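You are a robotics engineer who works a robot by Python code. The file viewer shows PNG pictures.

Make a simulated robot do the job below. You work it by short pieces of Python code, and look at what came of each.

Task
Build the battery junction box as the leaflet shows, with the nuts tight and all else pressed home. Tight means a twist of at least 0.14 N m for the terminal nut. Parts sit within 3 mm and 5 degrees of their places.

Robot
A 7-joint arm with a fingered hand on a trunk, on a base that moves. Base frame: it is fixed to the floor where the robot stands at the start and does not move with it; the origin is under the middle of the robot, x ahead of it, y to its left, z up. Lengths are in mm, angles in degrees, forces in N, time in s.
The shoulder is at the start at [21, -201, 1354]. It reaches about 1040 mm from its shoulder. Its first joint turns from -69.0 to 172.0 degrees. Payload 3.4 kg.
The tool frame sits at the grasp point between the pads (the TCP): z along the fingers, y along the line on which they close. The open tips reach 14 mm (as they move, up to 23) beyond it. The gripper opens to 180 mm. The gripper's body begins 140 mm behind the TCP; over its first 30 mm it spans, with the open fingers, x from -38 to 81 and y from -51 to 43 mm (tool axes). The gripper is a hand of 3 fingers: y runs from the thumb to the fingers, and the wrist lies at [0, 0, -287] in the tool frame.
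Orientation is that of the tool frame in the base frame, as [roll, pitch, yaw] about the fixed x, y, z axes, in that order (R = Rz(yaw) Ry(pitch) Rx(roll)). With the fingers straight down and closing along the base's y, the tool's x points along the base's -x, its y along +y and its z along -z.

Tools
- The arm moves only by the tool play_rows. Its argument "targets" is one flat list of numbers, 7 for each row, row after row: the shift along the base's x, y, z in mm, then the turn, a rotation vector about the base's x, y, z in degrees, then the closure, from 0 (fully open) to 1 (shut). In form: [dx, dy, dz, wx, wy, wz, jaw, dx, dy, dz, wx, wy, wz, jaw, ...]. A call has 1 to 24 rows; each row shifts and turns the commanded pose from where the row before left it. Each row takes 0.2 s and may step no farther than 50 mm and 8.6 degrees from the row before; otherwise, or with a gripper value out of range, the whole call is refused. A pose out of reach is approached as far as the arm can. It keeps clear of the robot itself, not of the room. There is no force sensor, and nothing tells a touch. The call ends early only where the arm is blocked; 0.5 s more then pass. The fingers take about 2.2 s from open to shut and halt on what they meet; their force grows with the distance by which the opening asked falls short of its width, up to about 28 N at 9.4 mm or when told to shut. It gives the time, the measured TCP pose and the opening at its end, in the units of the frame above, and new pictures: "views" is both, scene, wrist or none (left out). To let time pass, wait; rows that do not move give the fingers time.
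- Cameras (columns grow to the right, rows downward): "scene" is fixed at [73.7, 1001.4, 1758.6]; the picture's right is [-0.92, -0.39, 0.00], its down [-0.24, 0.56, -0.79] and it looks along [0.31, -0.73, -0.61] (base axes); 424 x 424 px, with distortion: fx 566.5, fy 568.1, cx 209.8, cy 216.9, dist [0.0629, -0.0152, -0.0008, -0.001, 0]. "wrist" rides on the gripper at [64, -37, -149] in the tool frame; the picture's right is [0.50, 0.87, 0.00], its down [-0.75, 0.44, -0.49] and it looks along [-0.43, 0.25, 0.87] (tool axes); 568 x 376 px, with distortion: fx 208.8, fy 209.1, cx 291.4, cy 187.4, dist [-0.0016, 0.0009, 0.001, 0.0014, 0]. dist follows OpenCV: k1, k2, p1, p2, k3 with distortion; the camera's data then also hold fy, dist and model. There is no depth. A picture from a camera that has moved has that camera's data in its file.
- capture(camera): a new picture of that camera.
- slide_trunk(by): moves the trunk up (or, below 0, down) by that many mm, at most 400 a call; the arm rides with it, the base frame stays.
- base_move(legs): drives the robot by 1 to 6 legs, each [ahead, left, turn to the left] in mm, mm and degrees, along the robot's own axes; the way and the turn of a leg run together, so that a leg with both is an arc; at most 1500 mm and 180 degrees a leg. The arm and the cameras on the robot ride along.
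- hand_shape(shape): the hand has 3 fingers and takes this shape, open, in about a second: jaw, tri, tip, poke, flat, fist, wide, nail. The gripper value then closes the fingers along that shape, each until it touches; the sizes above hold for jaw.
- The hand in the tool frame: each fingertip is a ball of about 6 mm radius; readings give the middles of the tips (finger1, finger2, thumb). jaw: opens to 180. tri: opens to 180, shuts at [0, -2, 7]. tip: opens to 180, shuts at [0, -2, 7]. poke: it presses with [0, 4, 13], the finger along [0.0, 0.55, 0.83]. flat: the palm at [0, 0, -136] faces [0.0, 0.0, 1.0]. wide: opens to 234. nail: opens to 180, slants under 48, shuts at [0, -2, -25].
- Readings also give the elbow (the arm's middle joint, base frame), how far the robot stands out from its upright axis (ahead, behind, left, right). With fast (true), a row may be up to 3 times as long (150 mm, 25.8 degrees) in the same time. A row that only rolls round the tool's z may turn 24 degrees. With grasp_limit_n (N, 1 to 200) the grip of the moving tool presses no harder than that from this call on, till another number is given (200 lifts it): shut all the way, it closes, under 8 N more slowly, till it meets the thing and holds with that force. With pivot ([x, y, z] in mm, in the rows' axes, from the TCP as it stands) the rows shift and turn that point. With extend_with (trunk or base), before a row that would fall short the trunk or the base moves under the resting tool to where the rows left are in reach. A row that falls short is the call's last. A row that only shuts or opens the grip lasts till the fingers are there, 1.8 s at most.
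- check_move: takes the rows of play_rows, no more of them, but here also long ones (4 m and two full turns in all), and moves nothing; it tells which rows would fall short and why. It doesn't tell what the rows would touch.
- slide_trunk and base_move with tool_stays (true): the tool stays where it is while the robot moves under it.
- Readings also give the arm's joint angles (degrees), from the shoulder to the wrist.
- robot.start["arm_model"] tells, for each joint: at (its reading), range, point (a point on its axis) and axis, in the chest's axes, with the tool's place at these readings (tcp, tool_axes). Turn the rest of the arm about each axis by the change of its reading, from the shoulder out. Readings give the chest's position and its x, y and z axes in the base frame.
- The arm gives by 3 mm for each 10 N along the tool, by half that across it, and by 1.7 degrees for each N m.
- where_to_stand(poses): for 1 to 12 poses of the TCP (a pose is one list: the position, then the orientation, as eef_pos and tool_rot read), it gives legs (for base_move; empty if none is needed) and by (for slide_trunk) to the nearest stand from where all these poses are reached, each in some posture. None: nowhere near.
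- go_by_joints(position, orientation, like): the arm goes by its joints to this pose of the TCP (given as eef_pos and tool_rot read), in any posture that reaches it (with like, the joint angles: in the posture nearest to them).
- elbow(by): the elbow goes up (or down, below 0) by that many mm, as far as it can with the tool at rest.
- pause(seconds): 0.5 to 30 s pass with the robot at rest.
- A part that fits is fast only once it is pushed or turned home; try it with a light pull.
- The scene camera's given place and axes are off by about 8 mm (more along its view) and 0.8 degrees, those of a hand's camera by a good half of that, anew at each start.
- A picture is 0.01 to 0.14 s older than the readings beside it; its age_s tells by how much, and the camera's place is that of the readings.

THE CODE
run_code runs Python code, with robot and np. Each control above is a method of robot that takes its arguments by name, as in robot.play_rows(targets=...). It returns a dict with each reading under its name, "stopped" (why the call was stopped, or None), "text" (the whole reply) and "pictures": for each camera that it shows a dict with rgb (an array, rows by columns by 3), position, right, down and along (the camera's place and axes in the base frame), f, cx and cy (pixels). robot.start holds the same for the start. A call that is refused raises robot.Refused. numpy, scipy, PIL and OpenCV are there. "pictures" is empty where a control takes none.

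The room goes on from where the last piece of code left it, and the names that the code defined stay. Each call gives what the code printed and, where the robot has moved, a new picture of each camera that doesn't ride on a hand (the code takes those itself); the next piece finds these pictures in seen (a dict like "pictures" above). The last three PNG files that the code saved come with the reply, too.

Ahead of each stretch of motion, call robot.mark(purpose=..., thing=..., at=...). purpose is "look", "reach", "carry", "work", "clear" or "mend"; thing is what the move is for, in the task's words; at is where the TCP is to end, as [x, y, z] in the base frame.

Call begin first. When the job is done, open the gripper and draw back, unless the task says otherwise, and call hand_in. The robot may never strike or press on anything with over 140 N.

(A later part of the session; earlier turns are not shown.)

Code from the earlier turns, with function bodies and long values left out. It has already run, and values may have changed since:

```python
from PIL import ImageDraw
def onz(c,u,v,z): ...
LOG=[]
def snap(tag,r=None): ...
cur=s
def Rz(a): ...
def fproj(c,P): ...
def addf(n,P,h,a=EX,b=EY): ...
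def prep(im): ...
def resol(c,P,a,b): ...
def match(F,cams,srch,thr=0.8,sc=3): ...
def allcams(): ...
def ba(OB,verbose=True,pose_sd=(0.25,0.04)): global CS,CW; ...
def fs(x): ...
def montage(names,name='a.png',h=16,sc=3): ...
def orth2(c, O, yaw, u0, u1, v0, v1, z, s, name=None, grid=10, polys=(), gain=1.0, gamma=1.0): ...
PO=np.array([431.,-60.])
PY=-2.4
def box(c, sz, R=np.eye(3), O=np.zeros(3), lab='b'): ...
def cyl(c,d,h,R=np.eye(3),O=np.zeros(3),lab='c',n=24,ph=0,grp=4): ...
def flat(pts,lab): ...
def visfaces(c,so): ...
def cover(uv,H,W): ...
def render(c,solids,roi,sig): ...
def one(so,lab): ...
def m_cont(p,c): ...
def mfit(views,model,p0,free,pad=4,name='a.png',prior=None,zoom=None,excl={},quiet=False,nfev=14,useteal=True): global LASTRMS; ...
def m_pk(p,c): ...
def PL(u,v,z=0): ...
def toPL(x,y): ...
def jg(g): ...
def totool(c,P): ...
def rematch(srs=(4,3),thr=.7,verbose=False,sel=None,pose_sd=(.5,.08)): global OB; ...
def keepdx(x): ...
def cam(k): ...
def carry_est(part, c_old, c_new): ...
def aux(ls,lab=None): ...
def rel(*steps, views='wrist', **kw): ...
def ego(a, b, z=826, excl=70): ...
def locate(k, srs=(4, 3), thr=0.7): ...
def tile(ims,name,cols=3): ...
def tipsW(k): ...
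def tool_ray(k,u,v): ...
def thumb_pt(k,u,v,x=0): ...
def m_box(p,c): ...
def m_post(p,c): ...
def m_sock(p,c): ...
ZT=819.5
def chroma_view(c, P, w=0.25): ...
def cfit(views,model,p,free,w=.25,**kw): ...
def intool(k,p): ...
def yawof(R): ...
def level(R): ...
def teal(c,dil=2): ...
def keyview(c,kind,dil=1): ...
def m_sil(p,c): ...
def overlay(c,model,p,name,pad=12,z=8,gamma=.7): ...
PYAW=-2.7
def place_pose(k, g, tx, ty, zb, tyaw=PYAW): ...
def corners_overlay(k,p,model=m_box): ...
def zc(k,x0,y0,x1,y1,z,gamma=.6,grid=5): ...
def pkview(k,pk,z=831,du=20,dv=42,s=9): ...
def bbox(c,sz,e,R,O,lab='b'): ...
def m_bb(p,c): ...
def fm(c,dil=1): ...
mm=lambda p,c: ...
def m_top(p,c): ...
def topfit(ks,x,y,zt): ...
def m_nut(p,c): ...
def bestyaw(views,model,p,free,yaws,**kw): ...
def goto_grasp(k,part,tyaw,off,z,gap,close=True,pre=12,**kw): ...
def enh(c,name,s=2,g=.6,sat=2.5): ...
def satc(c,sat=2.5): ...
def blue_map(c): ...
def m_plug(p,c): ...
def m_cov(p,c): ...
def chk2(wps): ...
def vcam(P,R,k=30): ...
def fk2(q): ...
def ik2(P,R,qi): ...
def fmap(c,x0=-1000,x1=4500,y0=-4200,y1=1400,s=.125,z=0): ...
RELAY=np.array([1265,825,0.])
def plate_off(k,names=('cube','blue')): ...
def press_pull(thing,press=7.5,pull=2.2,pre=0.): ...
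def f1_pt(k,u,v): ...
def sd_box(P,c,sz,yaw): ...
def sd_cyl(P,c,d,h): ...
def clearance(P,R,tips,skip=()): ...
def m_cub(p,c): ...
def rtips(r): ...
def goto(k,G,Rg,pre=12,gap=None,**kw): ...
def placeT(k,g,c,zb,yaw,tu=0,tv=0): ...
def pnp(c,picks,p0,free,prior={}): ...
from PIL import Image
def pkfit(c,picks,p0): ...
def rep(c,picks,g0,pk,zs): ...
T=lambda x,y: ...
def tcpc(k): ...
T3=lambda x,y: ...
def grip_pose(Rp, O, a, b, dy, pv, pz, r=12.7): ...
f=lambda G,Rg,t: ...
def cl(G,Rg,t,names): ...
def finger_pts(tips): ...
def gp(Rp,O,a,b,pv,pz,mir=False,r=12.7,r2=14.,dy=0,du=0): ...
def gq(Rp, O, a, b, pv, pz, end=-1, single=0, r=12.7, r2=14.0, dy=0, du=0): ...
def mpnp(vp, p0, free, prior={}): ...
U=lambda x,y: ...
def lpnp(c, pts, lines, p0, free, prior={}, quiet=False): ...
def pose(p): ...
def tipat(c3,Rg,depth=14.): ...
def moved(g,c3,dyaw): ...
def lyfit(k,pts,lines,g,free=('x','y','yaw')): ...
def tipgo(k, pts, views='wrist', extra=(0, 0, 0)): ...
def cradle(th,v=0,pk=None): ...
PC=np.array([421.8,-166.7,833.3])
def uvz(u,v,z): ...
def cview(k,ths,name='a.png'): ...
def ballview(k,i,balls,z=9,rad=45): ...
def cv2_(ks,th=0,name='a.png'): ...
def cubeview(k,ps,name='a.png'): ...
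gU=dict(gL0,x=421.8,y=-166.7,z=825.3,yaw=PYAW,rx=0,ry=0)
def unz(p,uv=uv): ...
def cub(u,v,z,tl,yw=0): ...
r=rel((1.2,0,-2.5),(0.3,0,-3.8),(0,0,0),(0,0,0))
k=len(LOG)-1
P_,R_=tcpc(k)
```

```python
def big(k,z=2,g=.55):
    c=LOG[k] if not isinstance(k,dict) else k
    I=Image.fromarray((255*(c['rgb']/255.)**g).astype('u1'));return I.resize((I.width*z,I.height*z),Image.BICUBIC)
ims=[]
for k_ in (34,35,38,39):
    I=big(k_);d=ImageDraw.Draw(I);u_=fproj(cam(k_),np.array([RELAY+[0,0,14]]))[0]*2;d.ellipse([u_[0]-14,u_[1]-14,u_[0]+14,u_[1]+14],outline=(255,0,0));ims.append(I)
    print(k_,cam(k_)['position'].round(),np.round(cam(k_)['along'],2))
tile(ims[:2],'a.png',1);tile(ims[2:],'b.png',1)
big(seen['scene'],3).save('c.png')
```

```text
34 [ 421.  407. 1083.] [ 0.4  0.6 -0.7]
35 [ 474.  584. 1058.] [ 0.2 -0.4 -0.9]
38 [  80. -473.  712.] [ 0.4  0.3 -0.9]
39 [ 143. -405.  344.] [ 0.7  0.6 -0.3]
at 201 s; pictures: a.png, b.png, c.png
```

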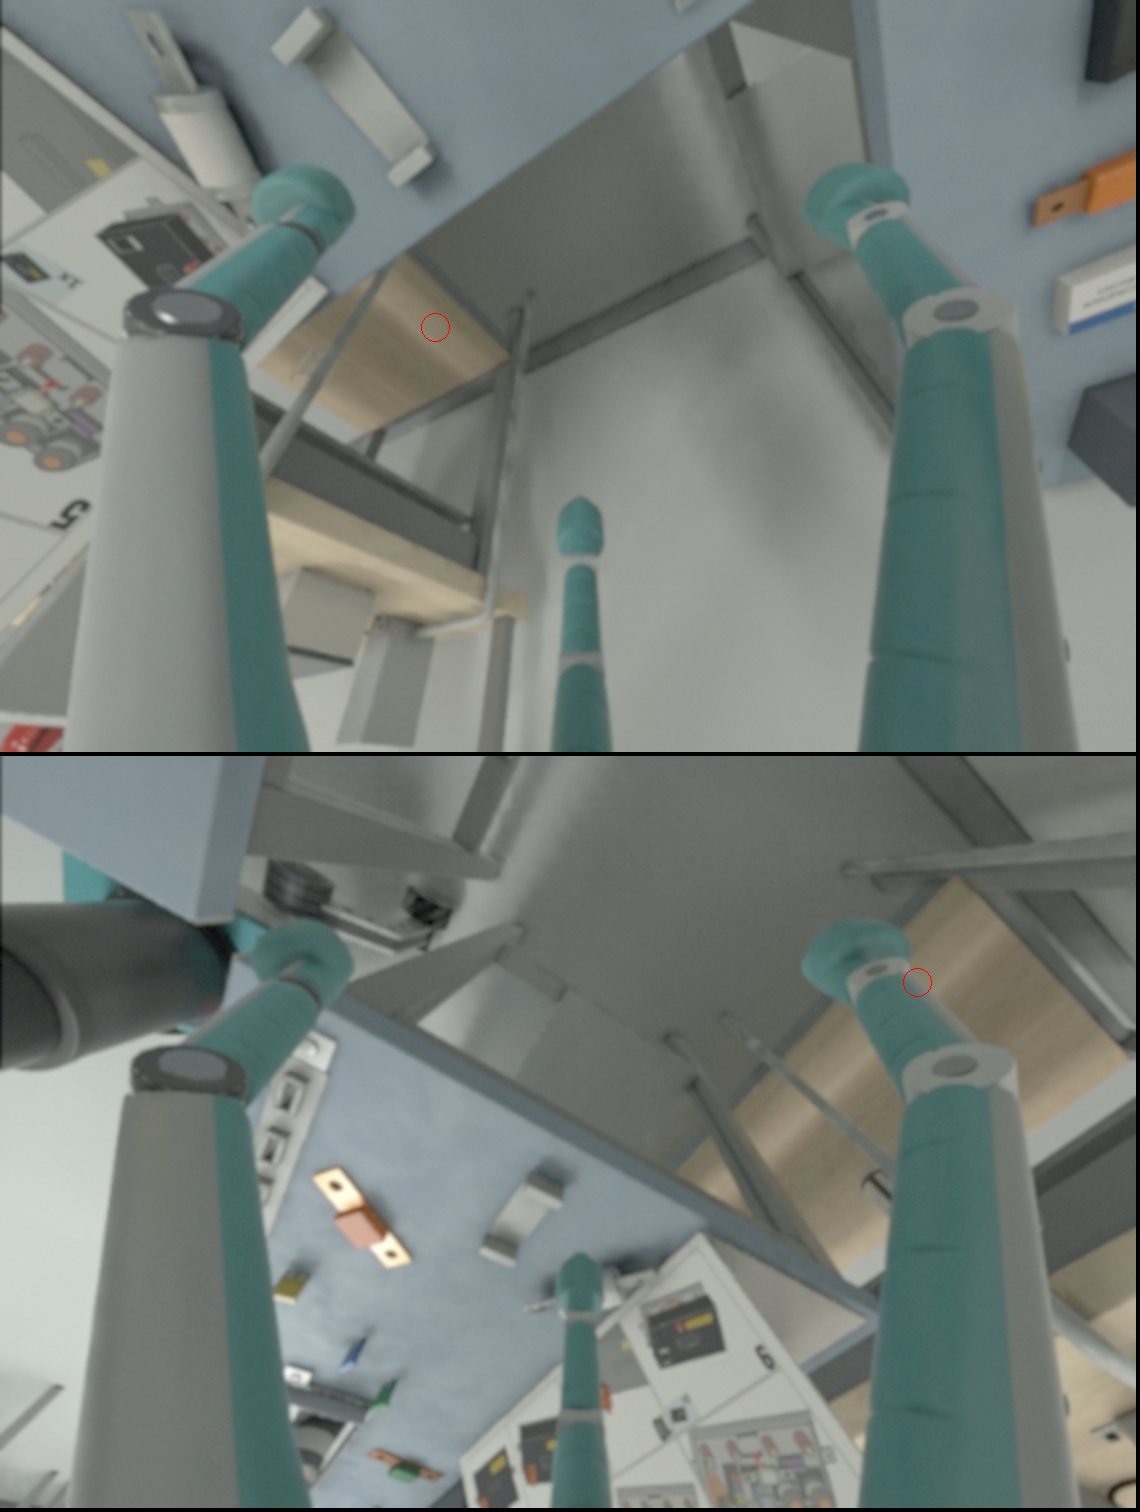

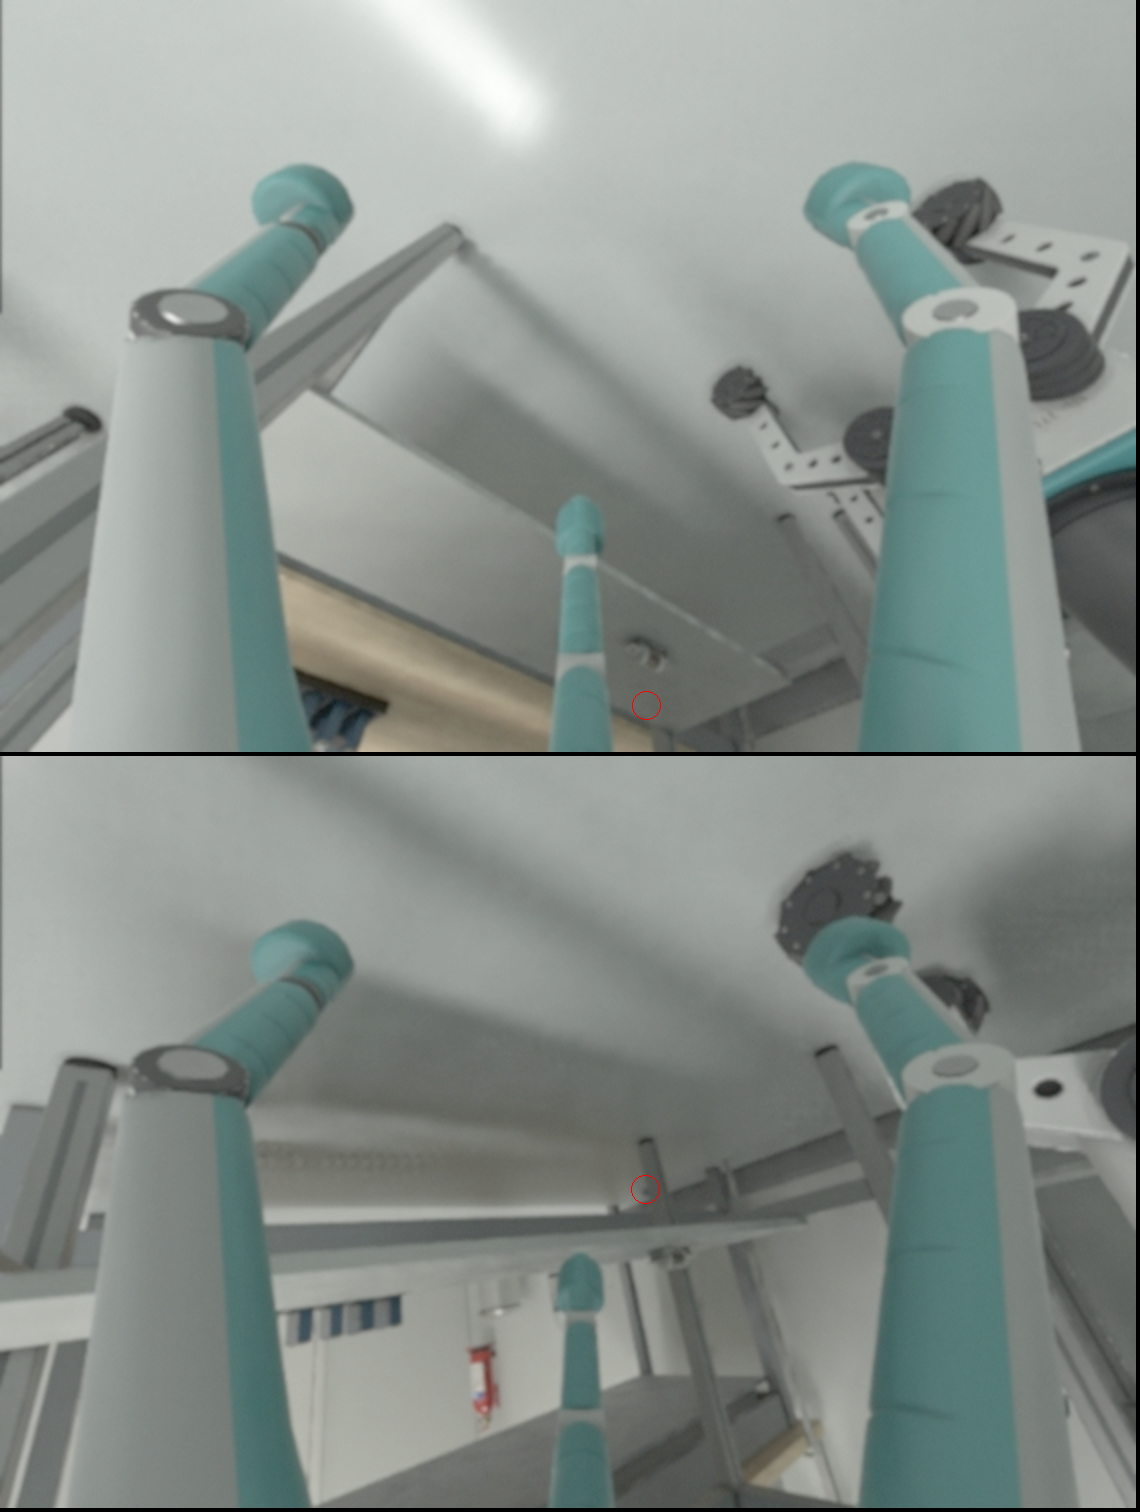

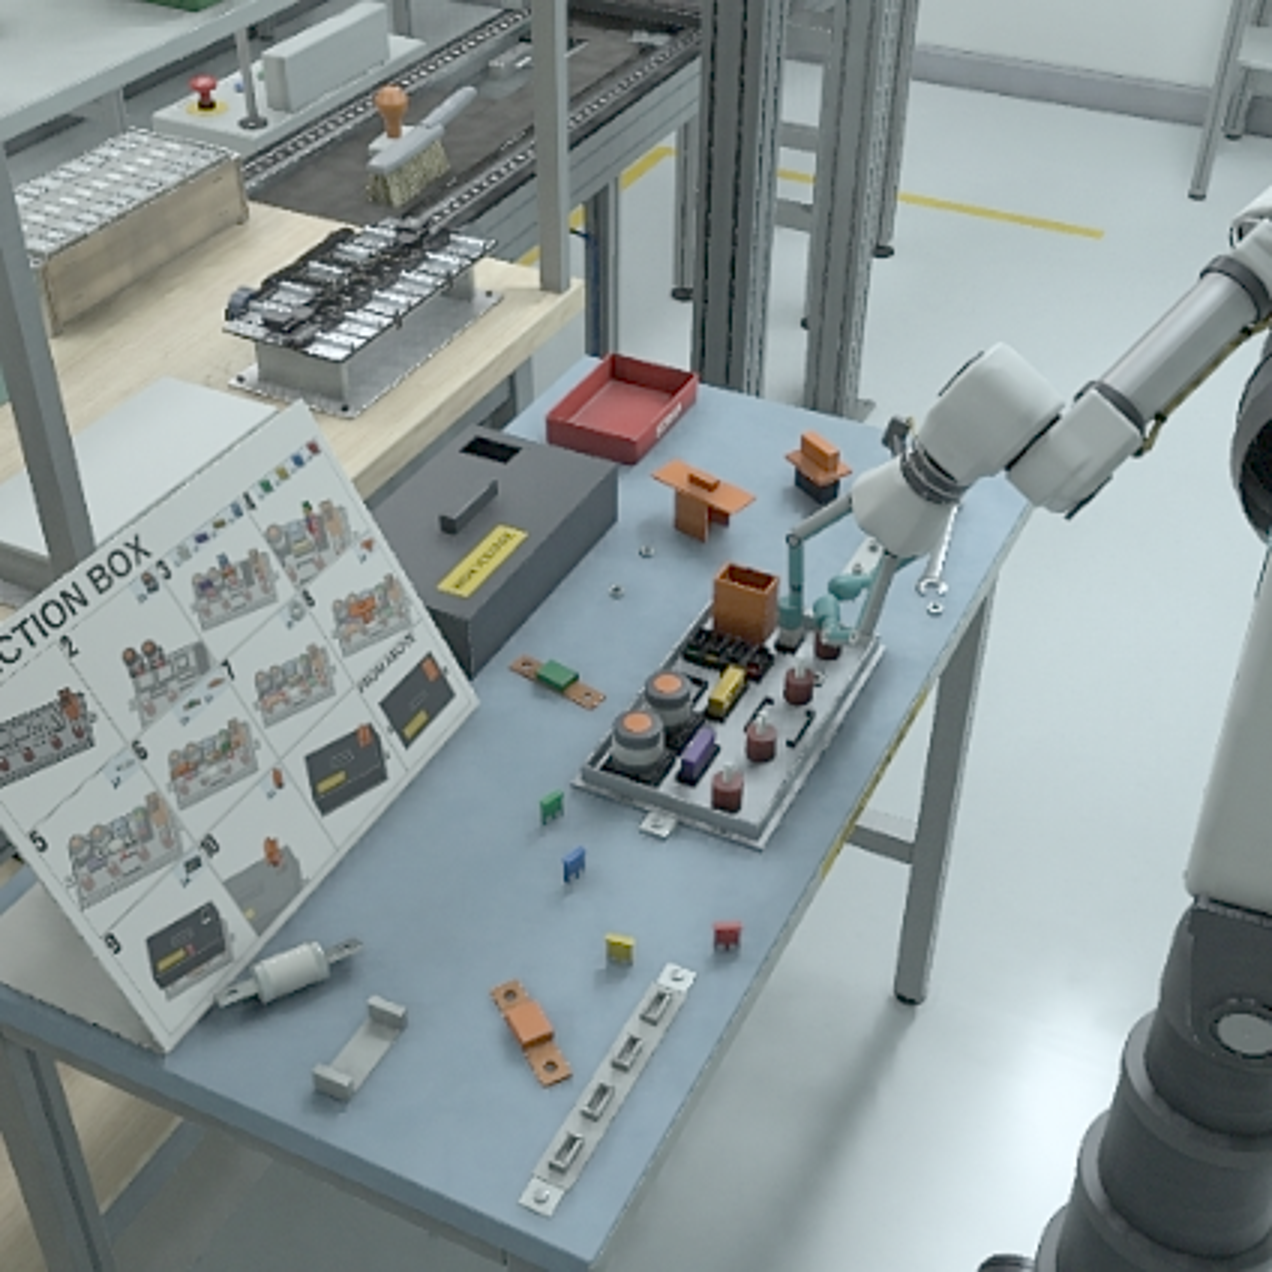

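```python
FU={'green':(522,118),'blue':(478,166),'yellow':(412,235),'red':(350,180)}
def bestviews(P,n=6,ks=None,margin=12,rad=6):
    out=[]
    for k_ in (ks if ks is not None else range(len(LOG))):
        c=cam(k_);d=np.array(P,float)-c['position'];z=d@c['along']
        if z<30: continue
        u_=fproj(c,np.array([P],float))[0]
        if not(margin<u_[0]<568-margin and margin<u_[1]<376-margin): continue
        x,y=u_.round().astype(int);t=teal(LOG[k_])[max(0,y-rad):y+rad,max(0,x-rad):x+rad]
        if t.mean()>.1: continue
        out.append((round(float(z)),k_,(x,y)))
    return sorted(out)[:n]
for n_,p_ in FU.items(): print(n_,bestviews([*p_,830],9))
B=PL(37,-57);print(B,bestviews([B[0],B[1],838],30,rad=20))
```

```text
green [(140, 7, (np.int64(118), np.int64(36))), (140, 8, (np.int64(123), np.int64(36))), (146, 20, (np.int64(177), np.int64(101))), (169, 19, (np.int64(196), np.int64(92))), (218, 6, (np.int64(193), np.int64(53))), (222, 11, (np.int64(339), np.int64(212))), (223, 12, (np.int64(337), np.int64(212))), (224, 10, (np.int64(338), np.int64(211))), (227, 83, (np.int64(550), np.int64(47)))]
blue [(175, 13, (np.int64(462), np.int64(128))), (175, 14, (np.int64(459), np.int64(130))), (211, 6, (np.int64(252), np.int64(34))), (218, 18, (np.int64(454), np.int64(200))), (228, 45, (np.int64(195), np.int64(257))), (229, 46, (np.int64(194), np.int64(255))), (232, 44, (np.int64(196), np.int64(254))), (242, 43, (np.int64(200), np.int64(246))), (267, 24, (np.int64(182), np.int64(298)))]
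yellow [(194, 11, (np.int64(508), np.int64(159))), (195, 12, (np.int64(504), np.int64(159))), (196, 10, (np.int64(504), np.int64(159))), (214, 15, (np.int64(536), np.int64(154))), (218, 9, (np.int64(482), np.int64(156))), (239, 4, (np.int64(482), np.int64(50))), (274, 45, (np.int64(232), np.int64(305))), (275, 46, (np.int64(232), np.int64(304))), (276, 88, (np.int64(554), np.int64(302)))]
red [(155, 11, (np.int64(523), np.int64(61))), (156, 12, (np.int64(519), np.int64(62))), (157, 10, (np.int64(519), np.int64(61))), (177, 15, (np.int64(548), np.int64(69))), (179, 9, (np.int64(491), np.int64(70))), (191, 20, (np.int64(380), np.int64(202))), (214, 19, (np.int64(373), np.int64(184))), (277, 3, (np.int64(550), np.int64(117))), (300, 36, (np.int64(465), np.int64(155)))]
[ 465.6 -118.5    0. ] [(114, 85, (np.int64(540), np.int64(98))), (131, 79, (np.int64(356), np.int64(96))), (132, 29, (np.int64(286), np.int64(81))), (133, 27, (np.int64(287), np.int64(81))), (133, 28, (np.int64(286), np.int64(84))), (137, 26, (np.int64(287), np.int64(83))), (139, 25, (np.int64(290), np.int64(83))), (139, 66, (np.int64(353), np.int64(92))), (139, 73, (np.int64(351), np.int64(89))), (140, 24, (np.int64(292), np.int64(80))), (140, 64, (np.int64(352), np.int64(94))), (140, 65, (np.int64(353), np.int64(93))), (140, 74, (np.int64(350), np.int64(91))), (141, 63, (np.int64(355), np.int64(95))), (141, 67, (np.int64(352), np.int64(97))), (141, 72, (np.int64(349), np.int64(88))), (141, 75, (np.int64(351), np.int64(94))), (142, 23, (np.int64(290), np.int64(83))), (142, 61, (np.int64(364), np.int64(111))), (142, 78, (np.int64(349), np.int64(93))), (143, 76, (np.int64(347), np.int64(90))), (143, 77, (np.int64(348), np.int64(91))), (144, 11, (np.int64(78), np.int64(60))), (145, 12, (np.int64(76), np.int64(60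))), (145, 60, (np.int64(361), np.int64(103))), (145, 71, (np.int64(350), np.int64(94))), (146, 10, (np.int64(79), np.int64(59))), (146, 62, (np.int64(360), np.int64(109))), (146, 70, (np.int64(348), np.int64(94))), (147, 53, (np.int64(349), np.int64(92)))]
at 201 s; pictures: none, as the robot has not moved
```

```python
def crop(k,P,w,z,g=.6,grid=0,h=None):
    c=cam(k);x,y=fproj(c,np.array([P],float))[0].round().astype(int);h=h or w
    x0=int(np.clip(x-w,0,c['rgb'].shape[1]-2*w));y0=int(np.clip(y-h,0,c['rgb'].shape[0]-2*h))
    I=zc(c,x0,y0,x0+2*w,y0+2*h,z,g,grid);ImageDraw.Draw(I).text((4,I.height-14),'%s @%d,%d'%(k,x0,y0),fill=(255,255,255));return I
ims=[crop(k_,[*FU[n_],830],28,7) for n_,ks in (('green',(7,20,19)),('blue',(13,6,18)),('red',(11,15,20))) for k_ in ks]
tile(ims,'a.png',3)
ims=[crop(k_,[B[0],B[1],838],70,4,.4) for k_ in (85,79,29,11)]
tile(ims,'b.png',2)
```

```text
at 201 s; pictures: a.png, b.png
```

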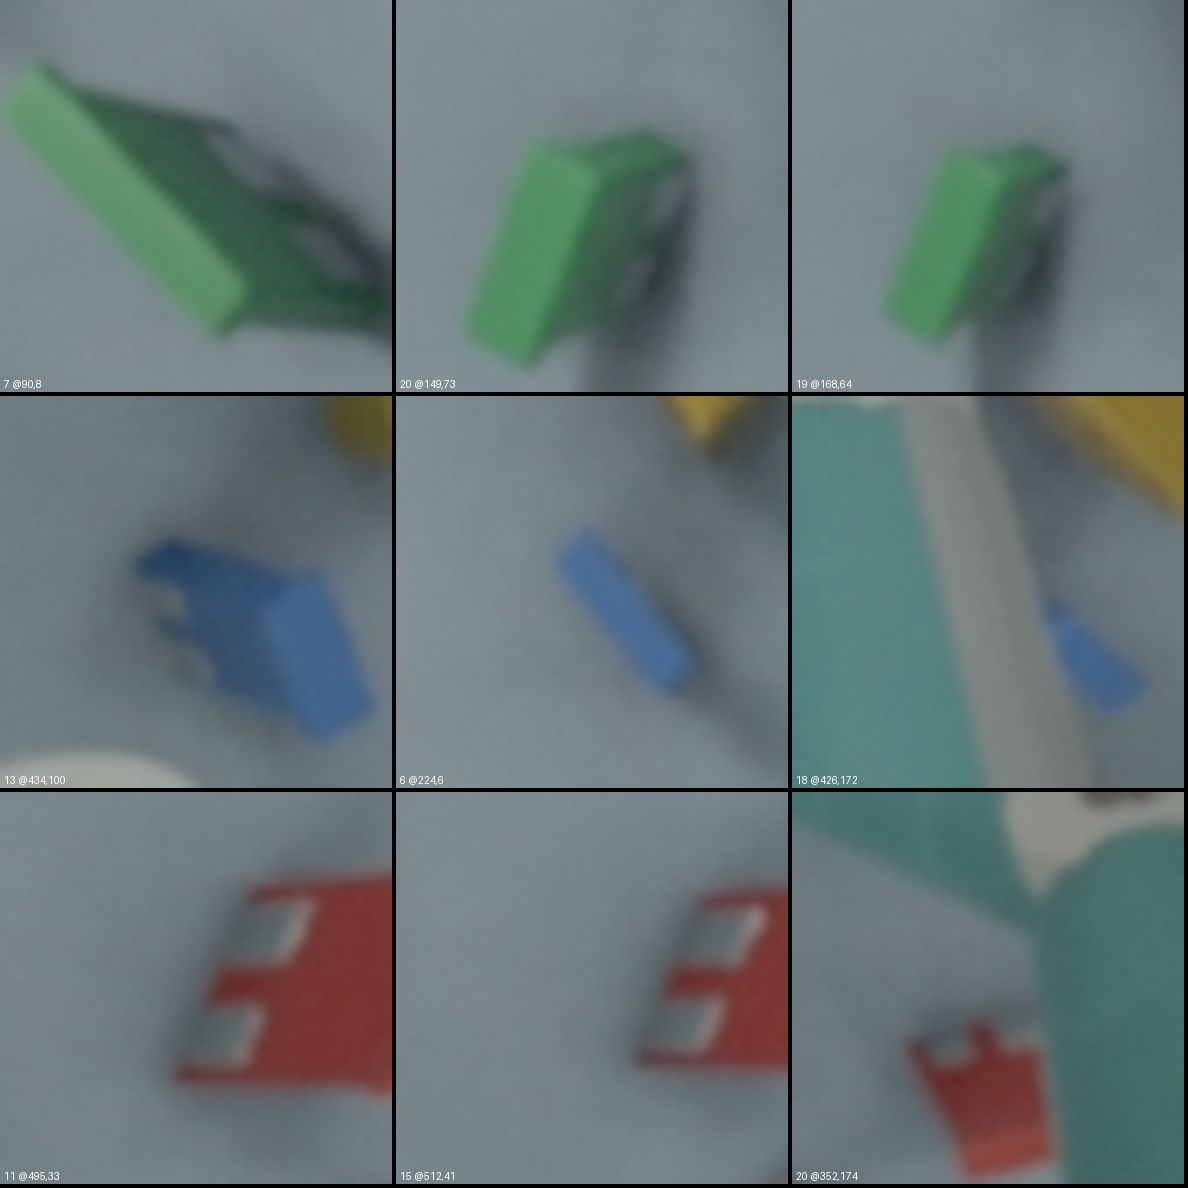

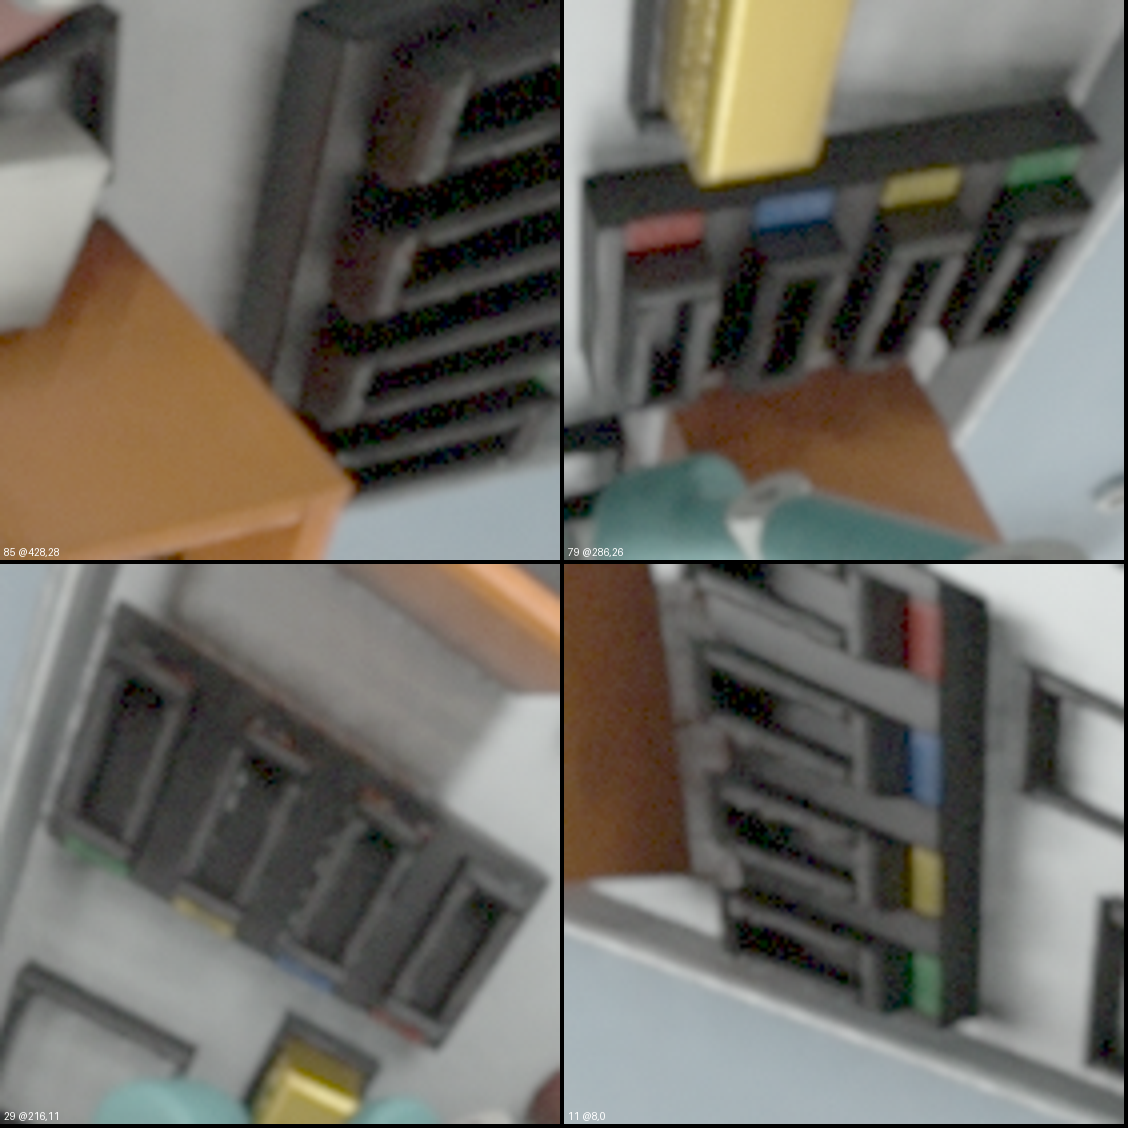

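```python
def blockview(k,z,polys=(),s=7): 
    I=orth2(cam(k),PO,PYAW,-8,82,-84,-32,z,s,'ret',10,gamma=.42,polys=polys);ImageDraw.Draw(I).text((30,I.height-14),'%d z%.1f'%(k,z),fill=(255,255,255));return I
print([ (k_,(cam(k_)['position']-PL(37,-57,840)).round().tolist()) for k_ in (29,24,11,79,61,85,80,94,44,17,3)])
tile([blockview(k_,840) for k_ in (29,11,79,61,85,80,94,44)],'a.png',4)
```

```text
[(29, [1.0, -22.0, 145.0]), (24, [5.0, -4.0, 155.0]), (11, [-48.0, 139.0, 169.0]), (79, [-61.0, 99.0, 90.0]), (61, [-71.0, 74.0, 120.0]), (85, [-117.0, -78.0, 115.0]), (80, [-57.0, 19.0, 221.0]), (94, [-87.0, -26.0, 171.0]), (44, [-1.0, 77.0, 155.0]), (17, [-52.0, 86.0, 169.0]), (3, [-81.0, -49.0, 274.0])]
at 201 s; pictures: a.png
```

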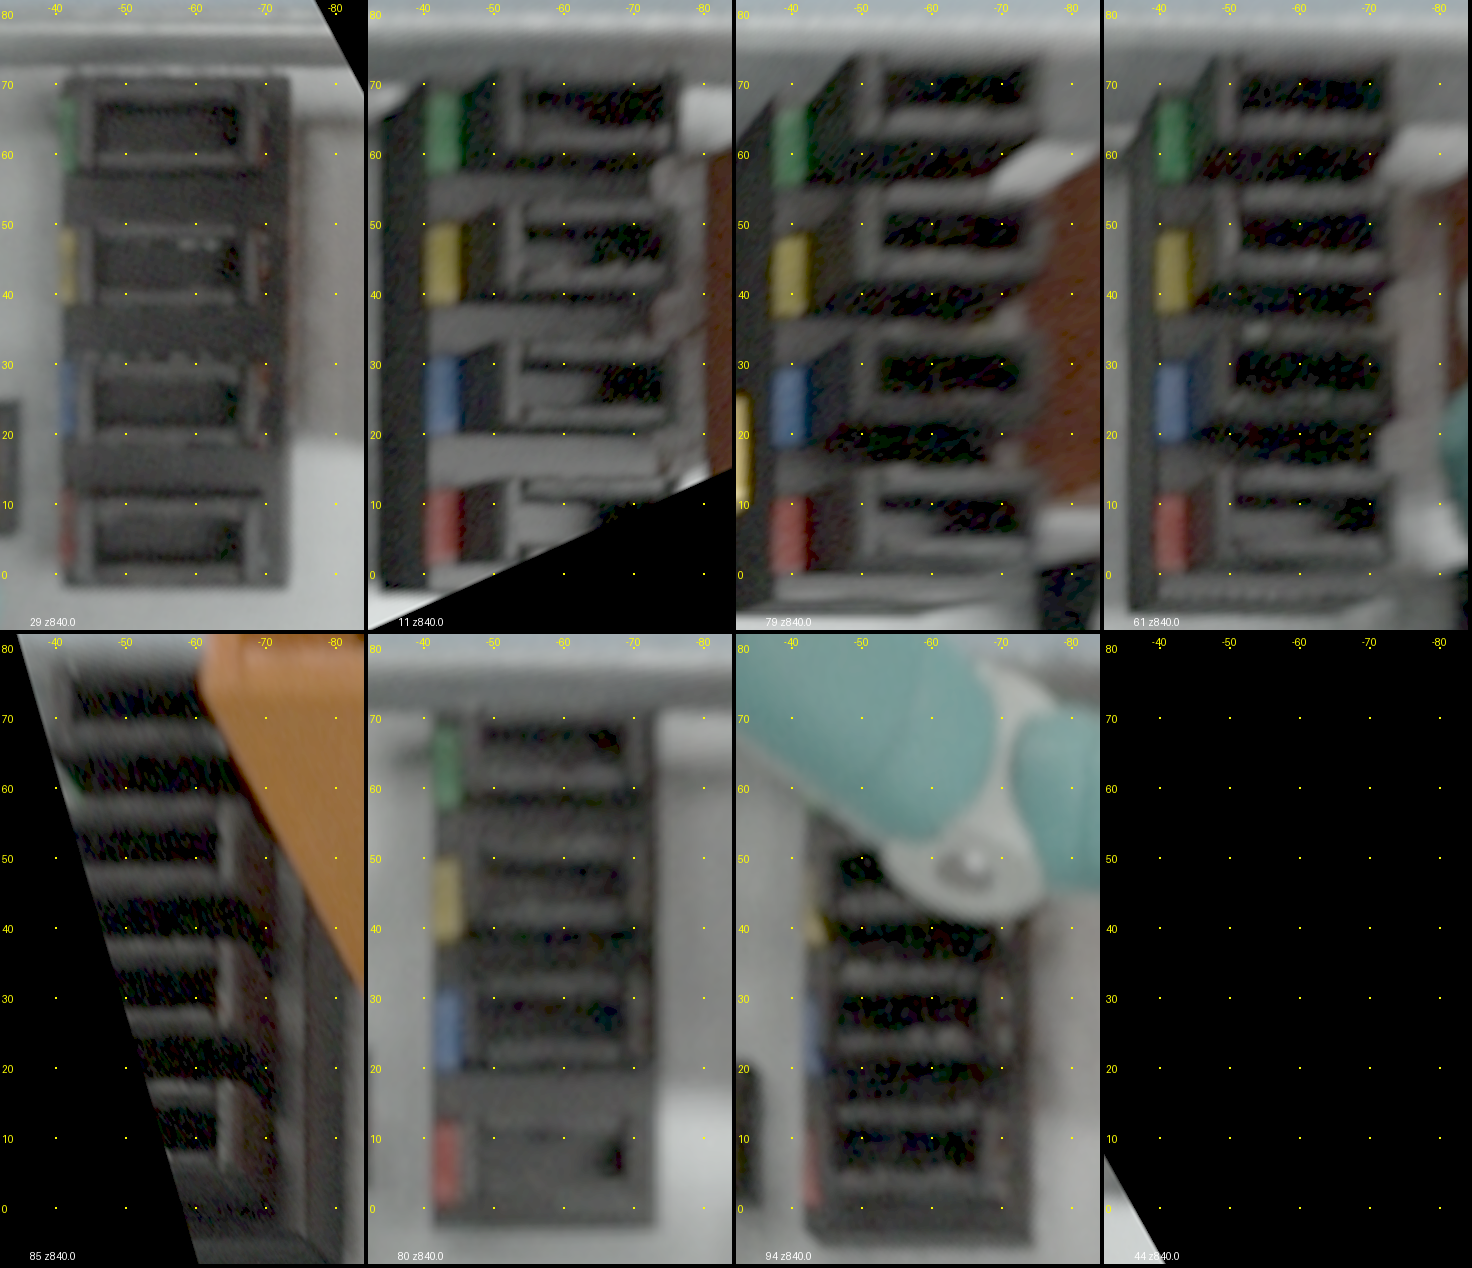

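```python
def slotpolys(us,v,z,a=7.,b=21.):
    return [[PL(u+i*a/2,v+j*b/2,z) for i,j in ((1,1),(1,-1),(-1,-1),(-1,1),(1,1))] for u in us]
us=[6.3,25.0,43.8,62.6];zr=846.3
tile([blockview(k_,zr,slotpolys(us,-57.7,zr)) for k_ in (29,11,79,61,85,80,94,24)],'a.png',4)
```

```text
at 201 s; pictures: a.png
```

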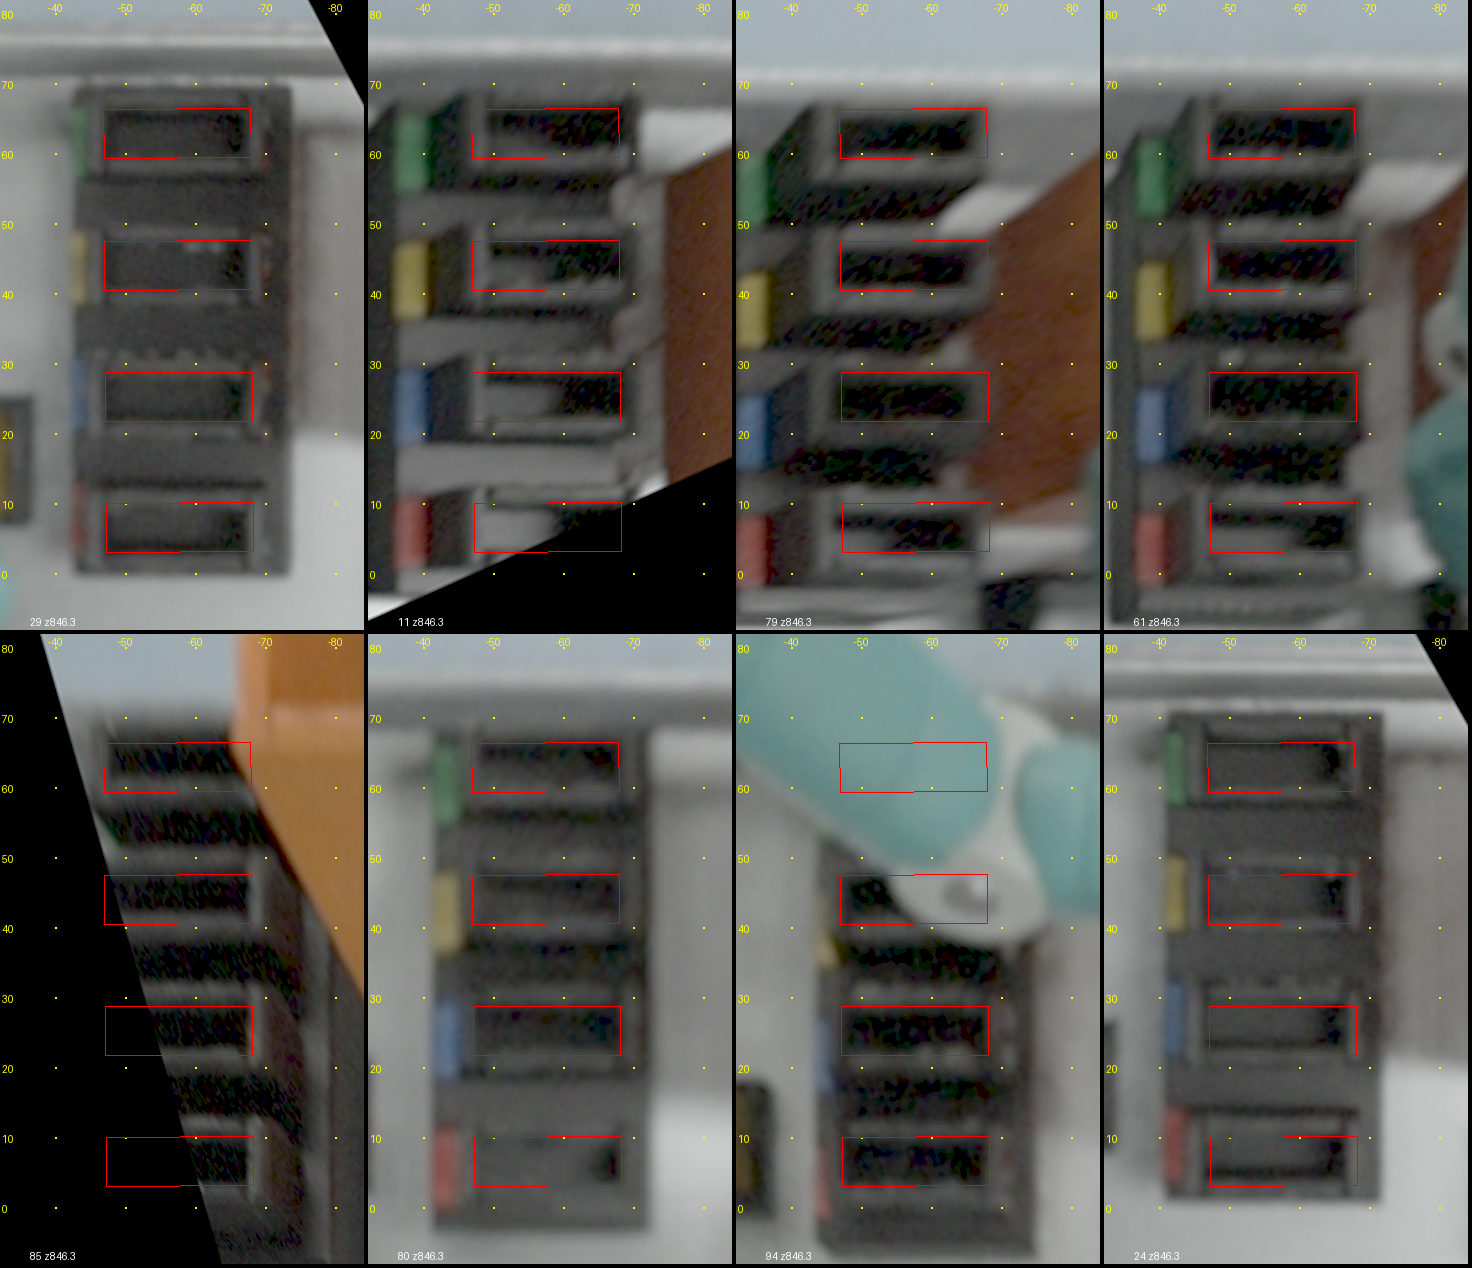

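```python
SL={n_:PL(u_,-57.3,846.3) for n_,u_ in zip(('red','blue','yellow','green'),(6.4,25.2,44.0,62.8))};print(SL,PY,PYAW)
def m_fu(p,c):
    R,O=pose(p);return [box((0,0,0),(p['a'],p['b'],p['h']-p['ch']),R,O,'b'),box((0,0,p['h']-p['ch']),(p['a']+p['da'],p['b']+p['db'],p['ch']),R,O,'c')]
ims=[crop(k_,[*FU[n_],832],30,6,.6,5) for n_,ks in (('green',(7,20,11)),('blue',(13,6,45)),('red',(11,9,3)),('yellow',(11,9,4))) for k_ in ks]
tile(ims,'a.png',3)
```

```text
{'red': array([ 435. , -117.5,  846.3]), 'blue': array([ 453.8, -118.3,  846.3]), 'yellow': array([ 472.6, -119.1,  846.3]), 'green': array([ 491.3, -119.9,  846.3])} -2.4 -2.7
at 201 s; pictures: a.png
```

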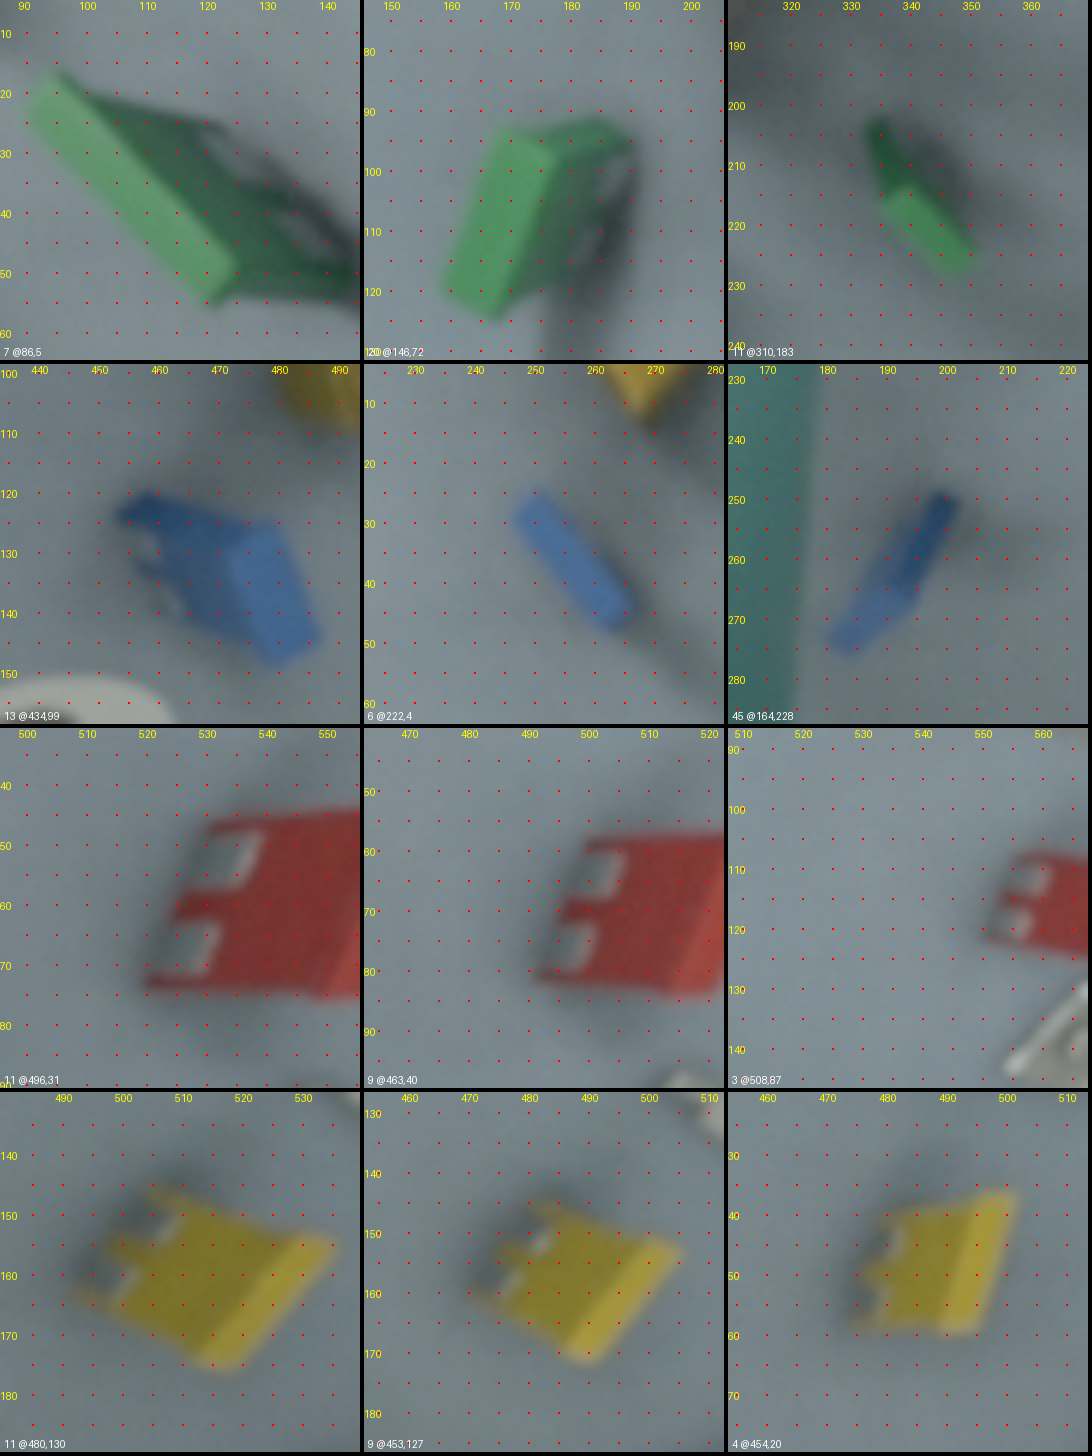

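```python
def topfit(k,p1,p2,z):
    A,B_=onz(cam(k),*p1,z),onz(cam(k),*p2,z);c_=(A+B_)/2;return dict(x=c_[0],y=c_[1],z=ZT,yaw=np.degrees(np.arctan2(*(B_-A)[1::-1]))-90,rx=0,ry=0)
base=dict(a=5.,b=19.,h=19.,ch=2.5,da=.8,db=1.)
f0={'green':topfit(20,(172.5,95),(163.5,122.5),838.5),'blue':topfit(6,(249,26.5),(264.5,45.5),838.5),'yellow':topfit(4,(498.5,37),(492,59),838.5),'red':topfit(9,(528,58),(518,83),838.5)}
print(f0)
FZ={}
FZ['green']=mfit([cam(k_) for k_ in (7,20,19,11,6)],m_fu,dict(base,**f0['green']),['x','y','yaw','a','b','h','da','db'],prior={'da':(.8,.5),'db':(1,.6)},name='a.png')
FZ['blue']=mfit([cam(k_) for k_ in (13,6,45,43)],m_fu,dict(base,**f0['blue']),['x','y','yaw','a','b','h','da','db'],prior={'da':(.8,.5),'db':(1,.6)},name='b.png')
FZ['yellow']=mfit([cam(k_) for k_ in (11,9,4,45)],m_fu,dict(base,**f0['yellow']),['x','y','yaw','b','h'],name='c.png')
```

```text
{'green': {'x': np.float64(524.6958490641757), 'y': np.float64(122.20425656111232), 'z': 819.5, 'yaw': np.float64(-24.09890578034299), 'rx': 0, 'ry': 0}, 'blue': {'x': np.float64(477.52586439675815), 'y': np.float64(172.288815688608), 'z': 819.5, 'yaw': np.float64(-19.43878685341079), 'rx': 0, 'ry': 0}, 'yellow': {'x': np.float64(411.05780616386943), 'y': np.float64(242.01415173668357), 'z': 819.5, 'yaw': np.float64(-81.8649646455779), 'rx': 0, 'ry': 0}, 'red': {'x': np.float64(343.210666610932), 'y': np.float64(197.92237286742906), 'z': 819.5, 'yaw': np.float64(-62.1988938478399), 'rx': 0, 'ry': 0}}
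x=523.35(0.10) y=121.72(0.10) yaw=-27.82(0.39) a=3.19(0.29) b=22.85(0.22) h=23.02(0.24) da=2.72(0.36) db=-2.11(0.37) rms 5.69
x=478.46(0.14) y=172.87(0.32) yaw=-18.64(0.97) a=4.98(0.54) b=18.74(0.81) h=24.08(0.48) da=1.49(0.65) db=1.63(0.99) rms 3.64
x=411.22(0.15) y=243.81(0.24) yaw=-81.60(0.37) b=19.32(0.29) h=19.20(0.24) rms 5.19
at 201 s; pictures: a.png, b.png, c.png
```

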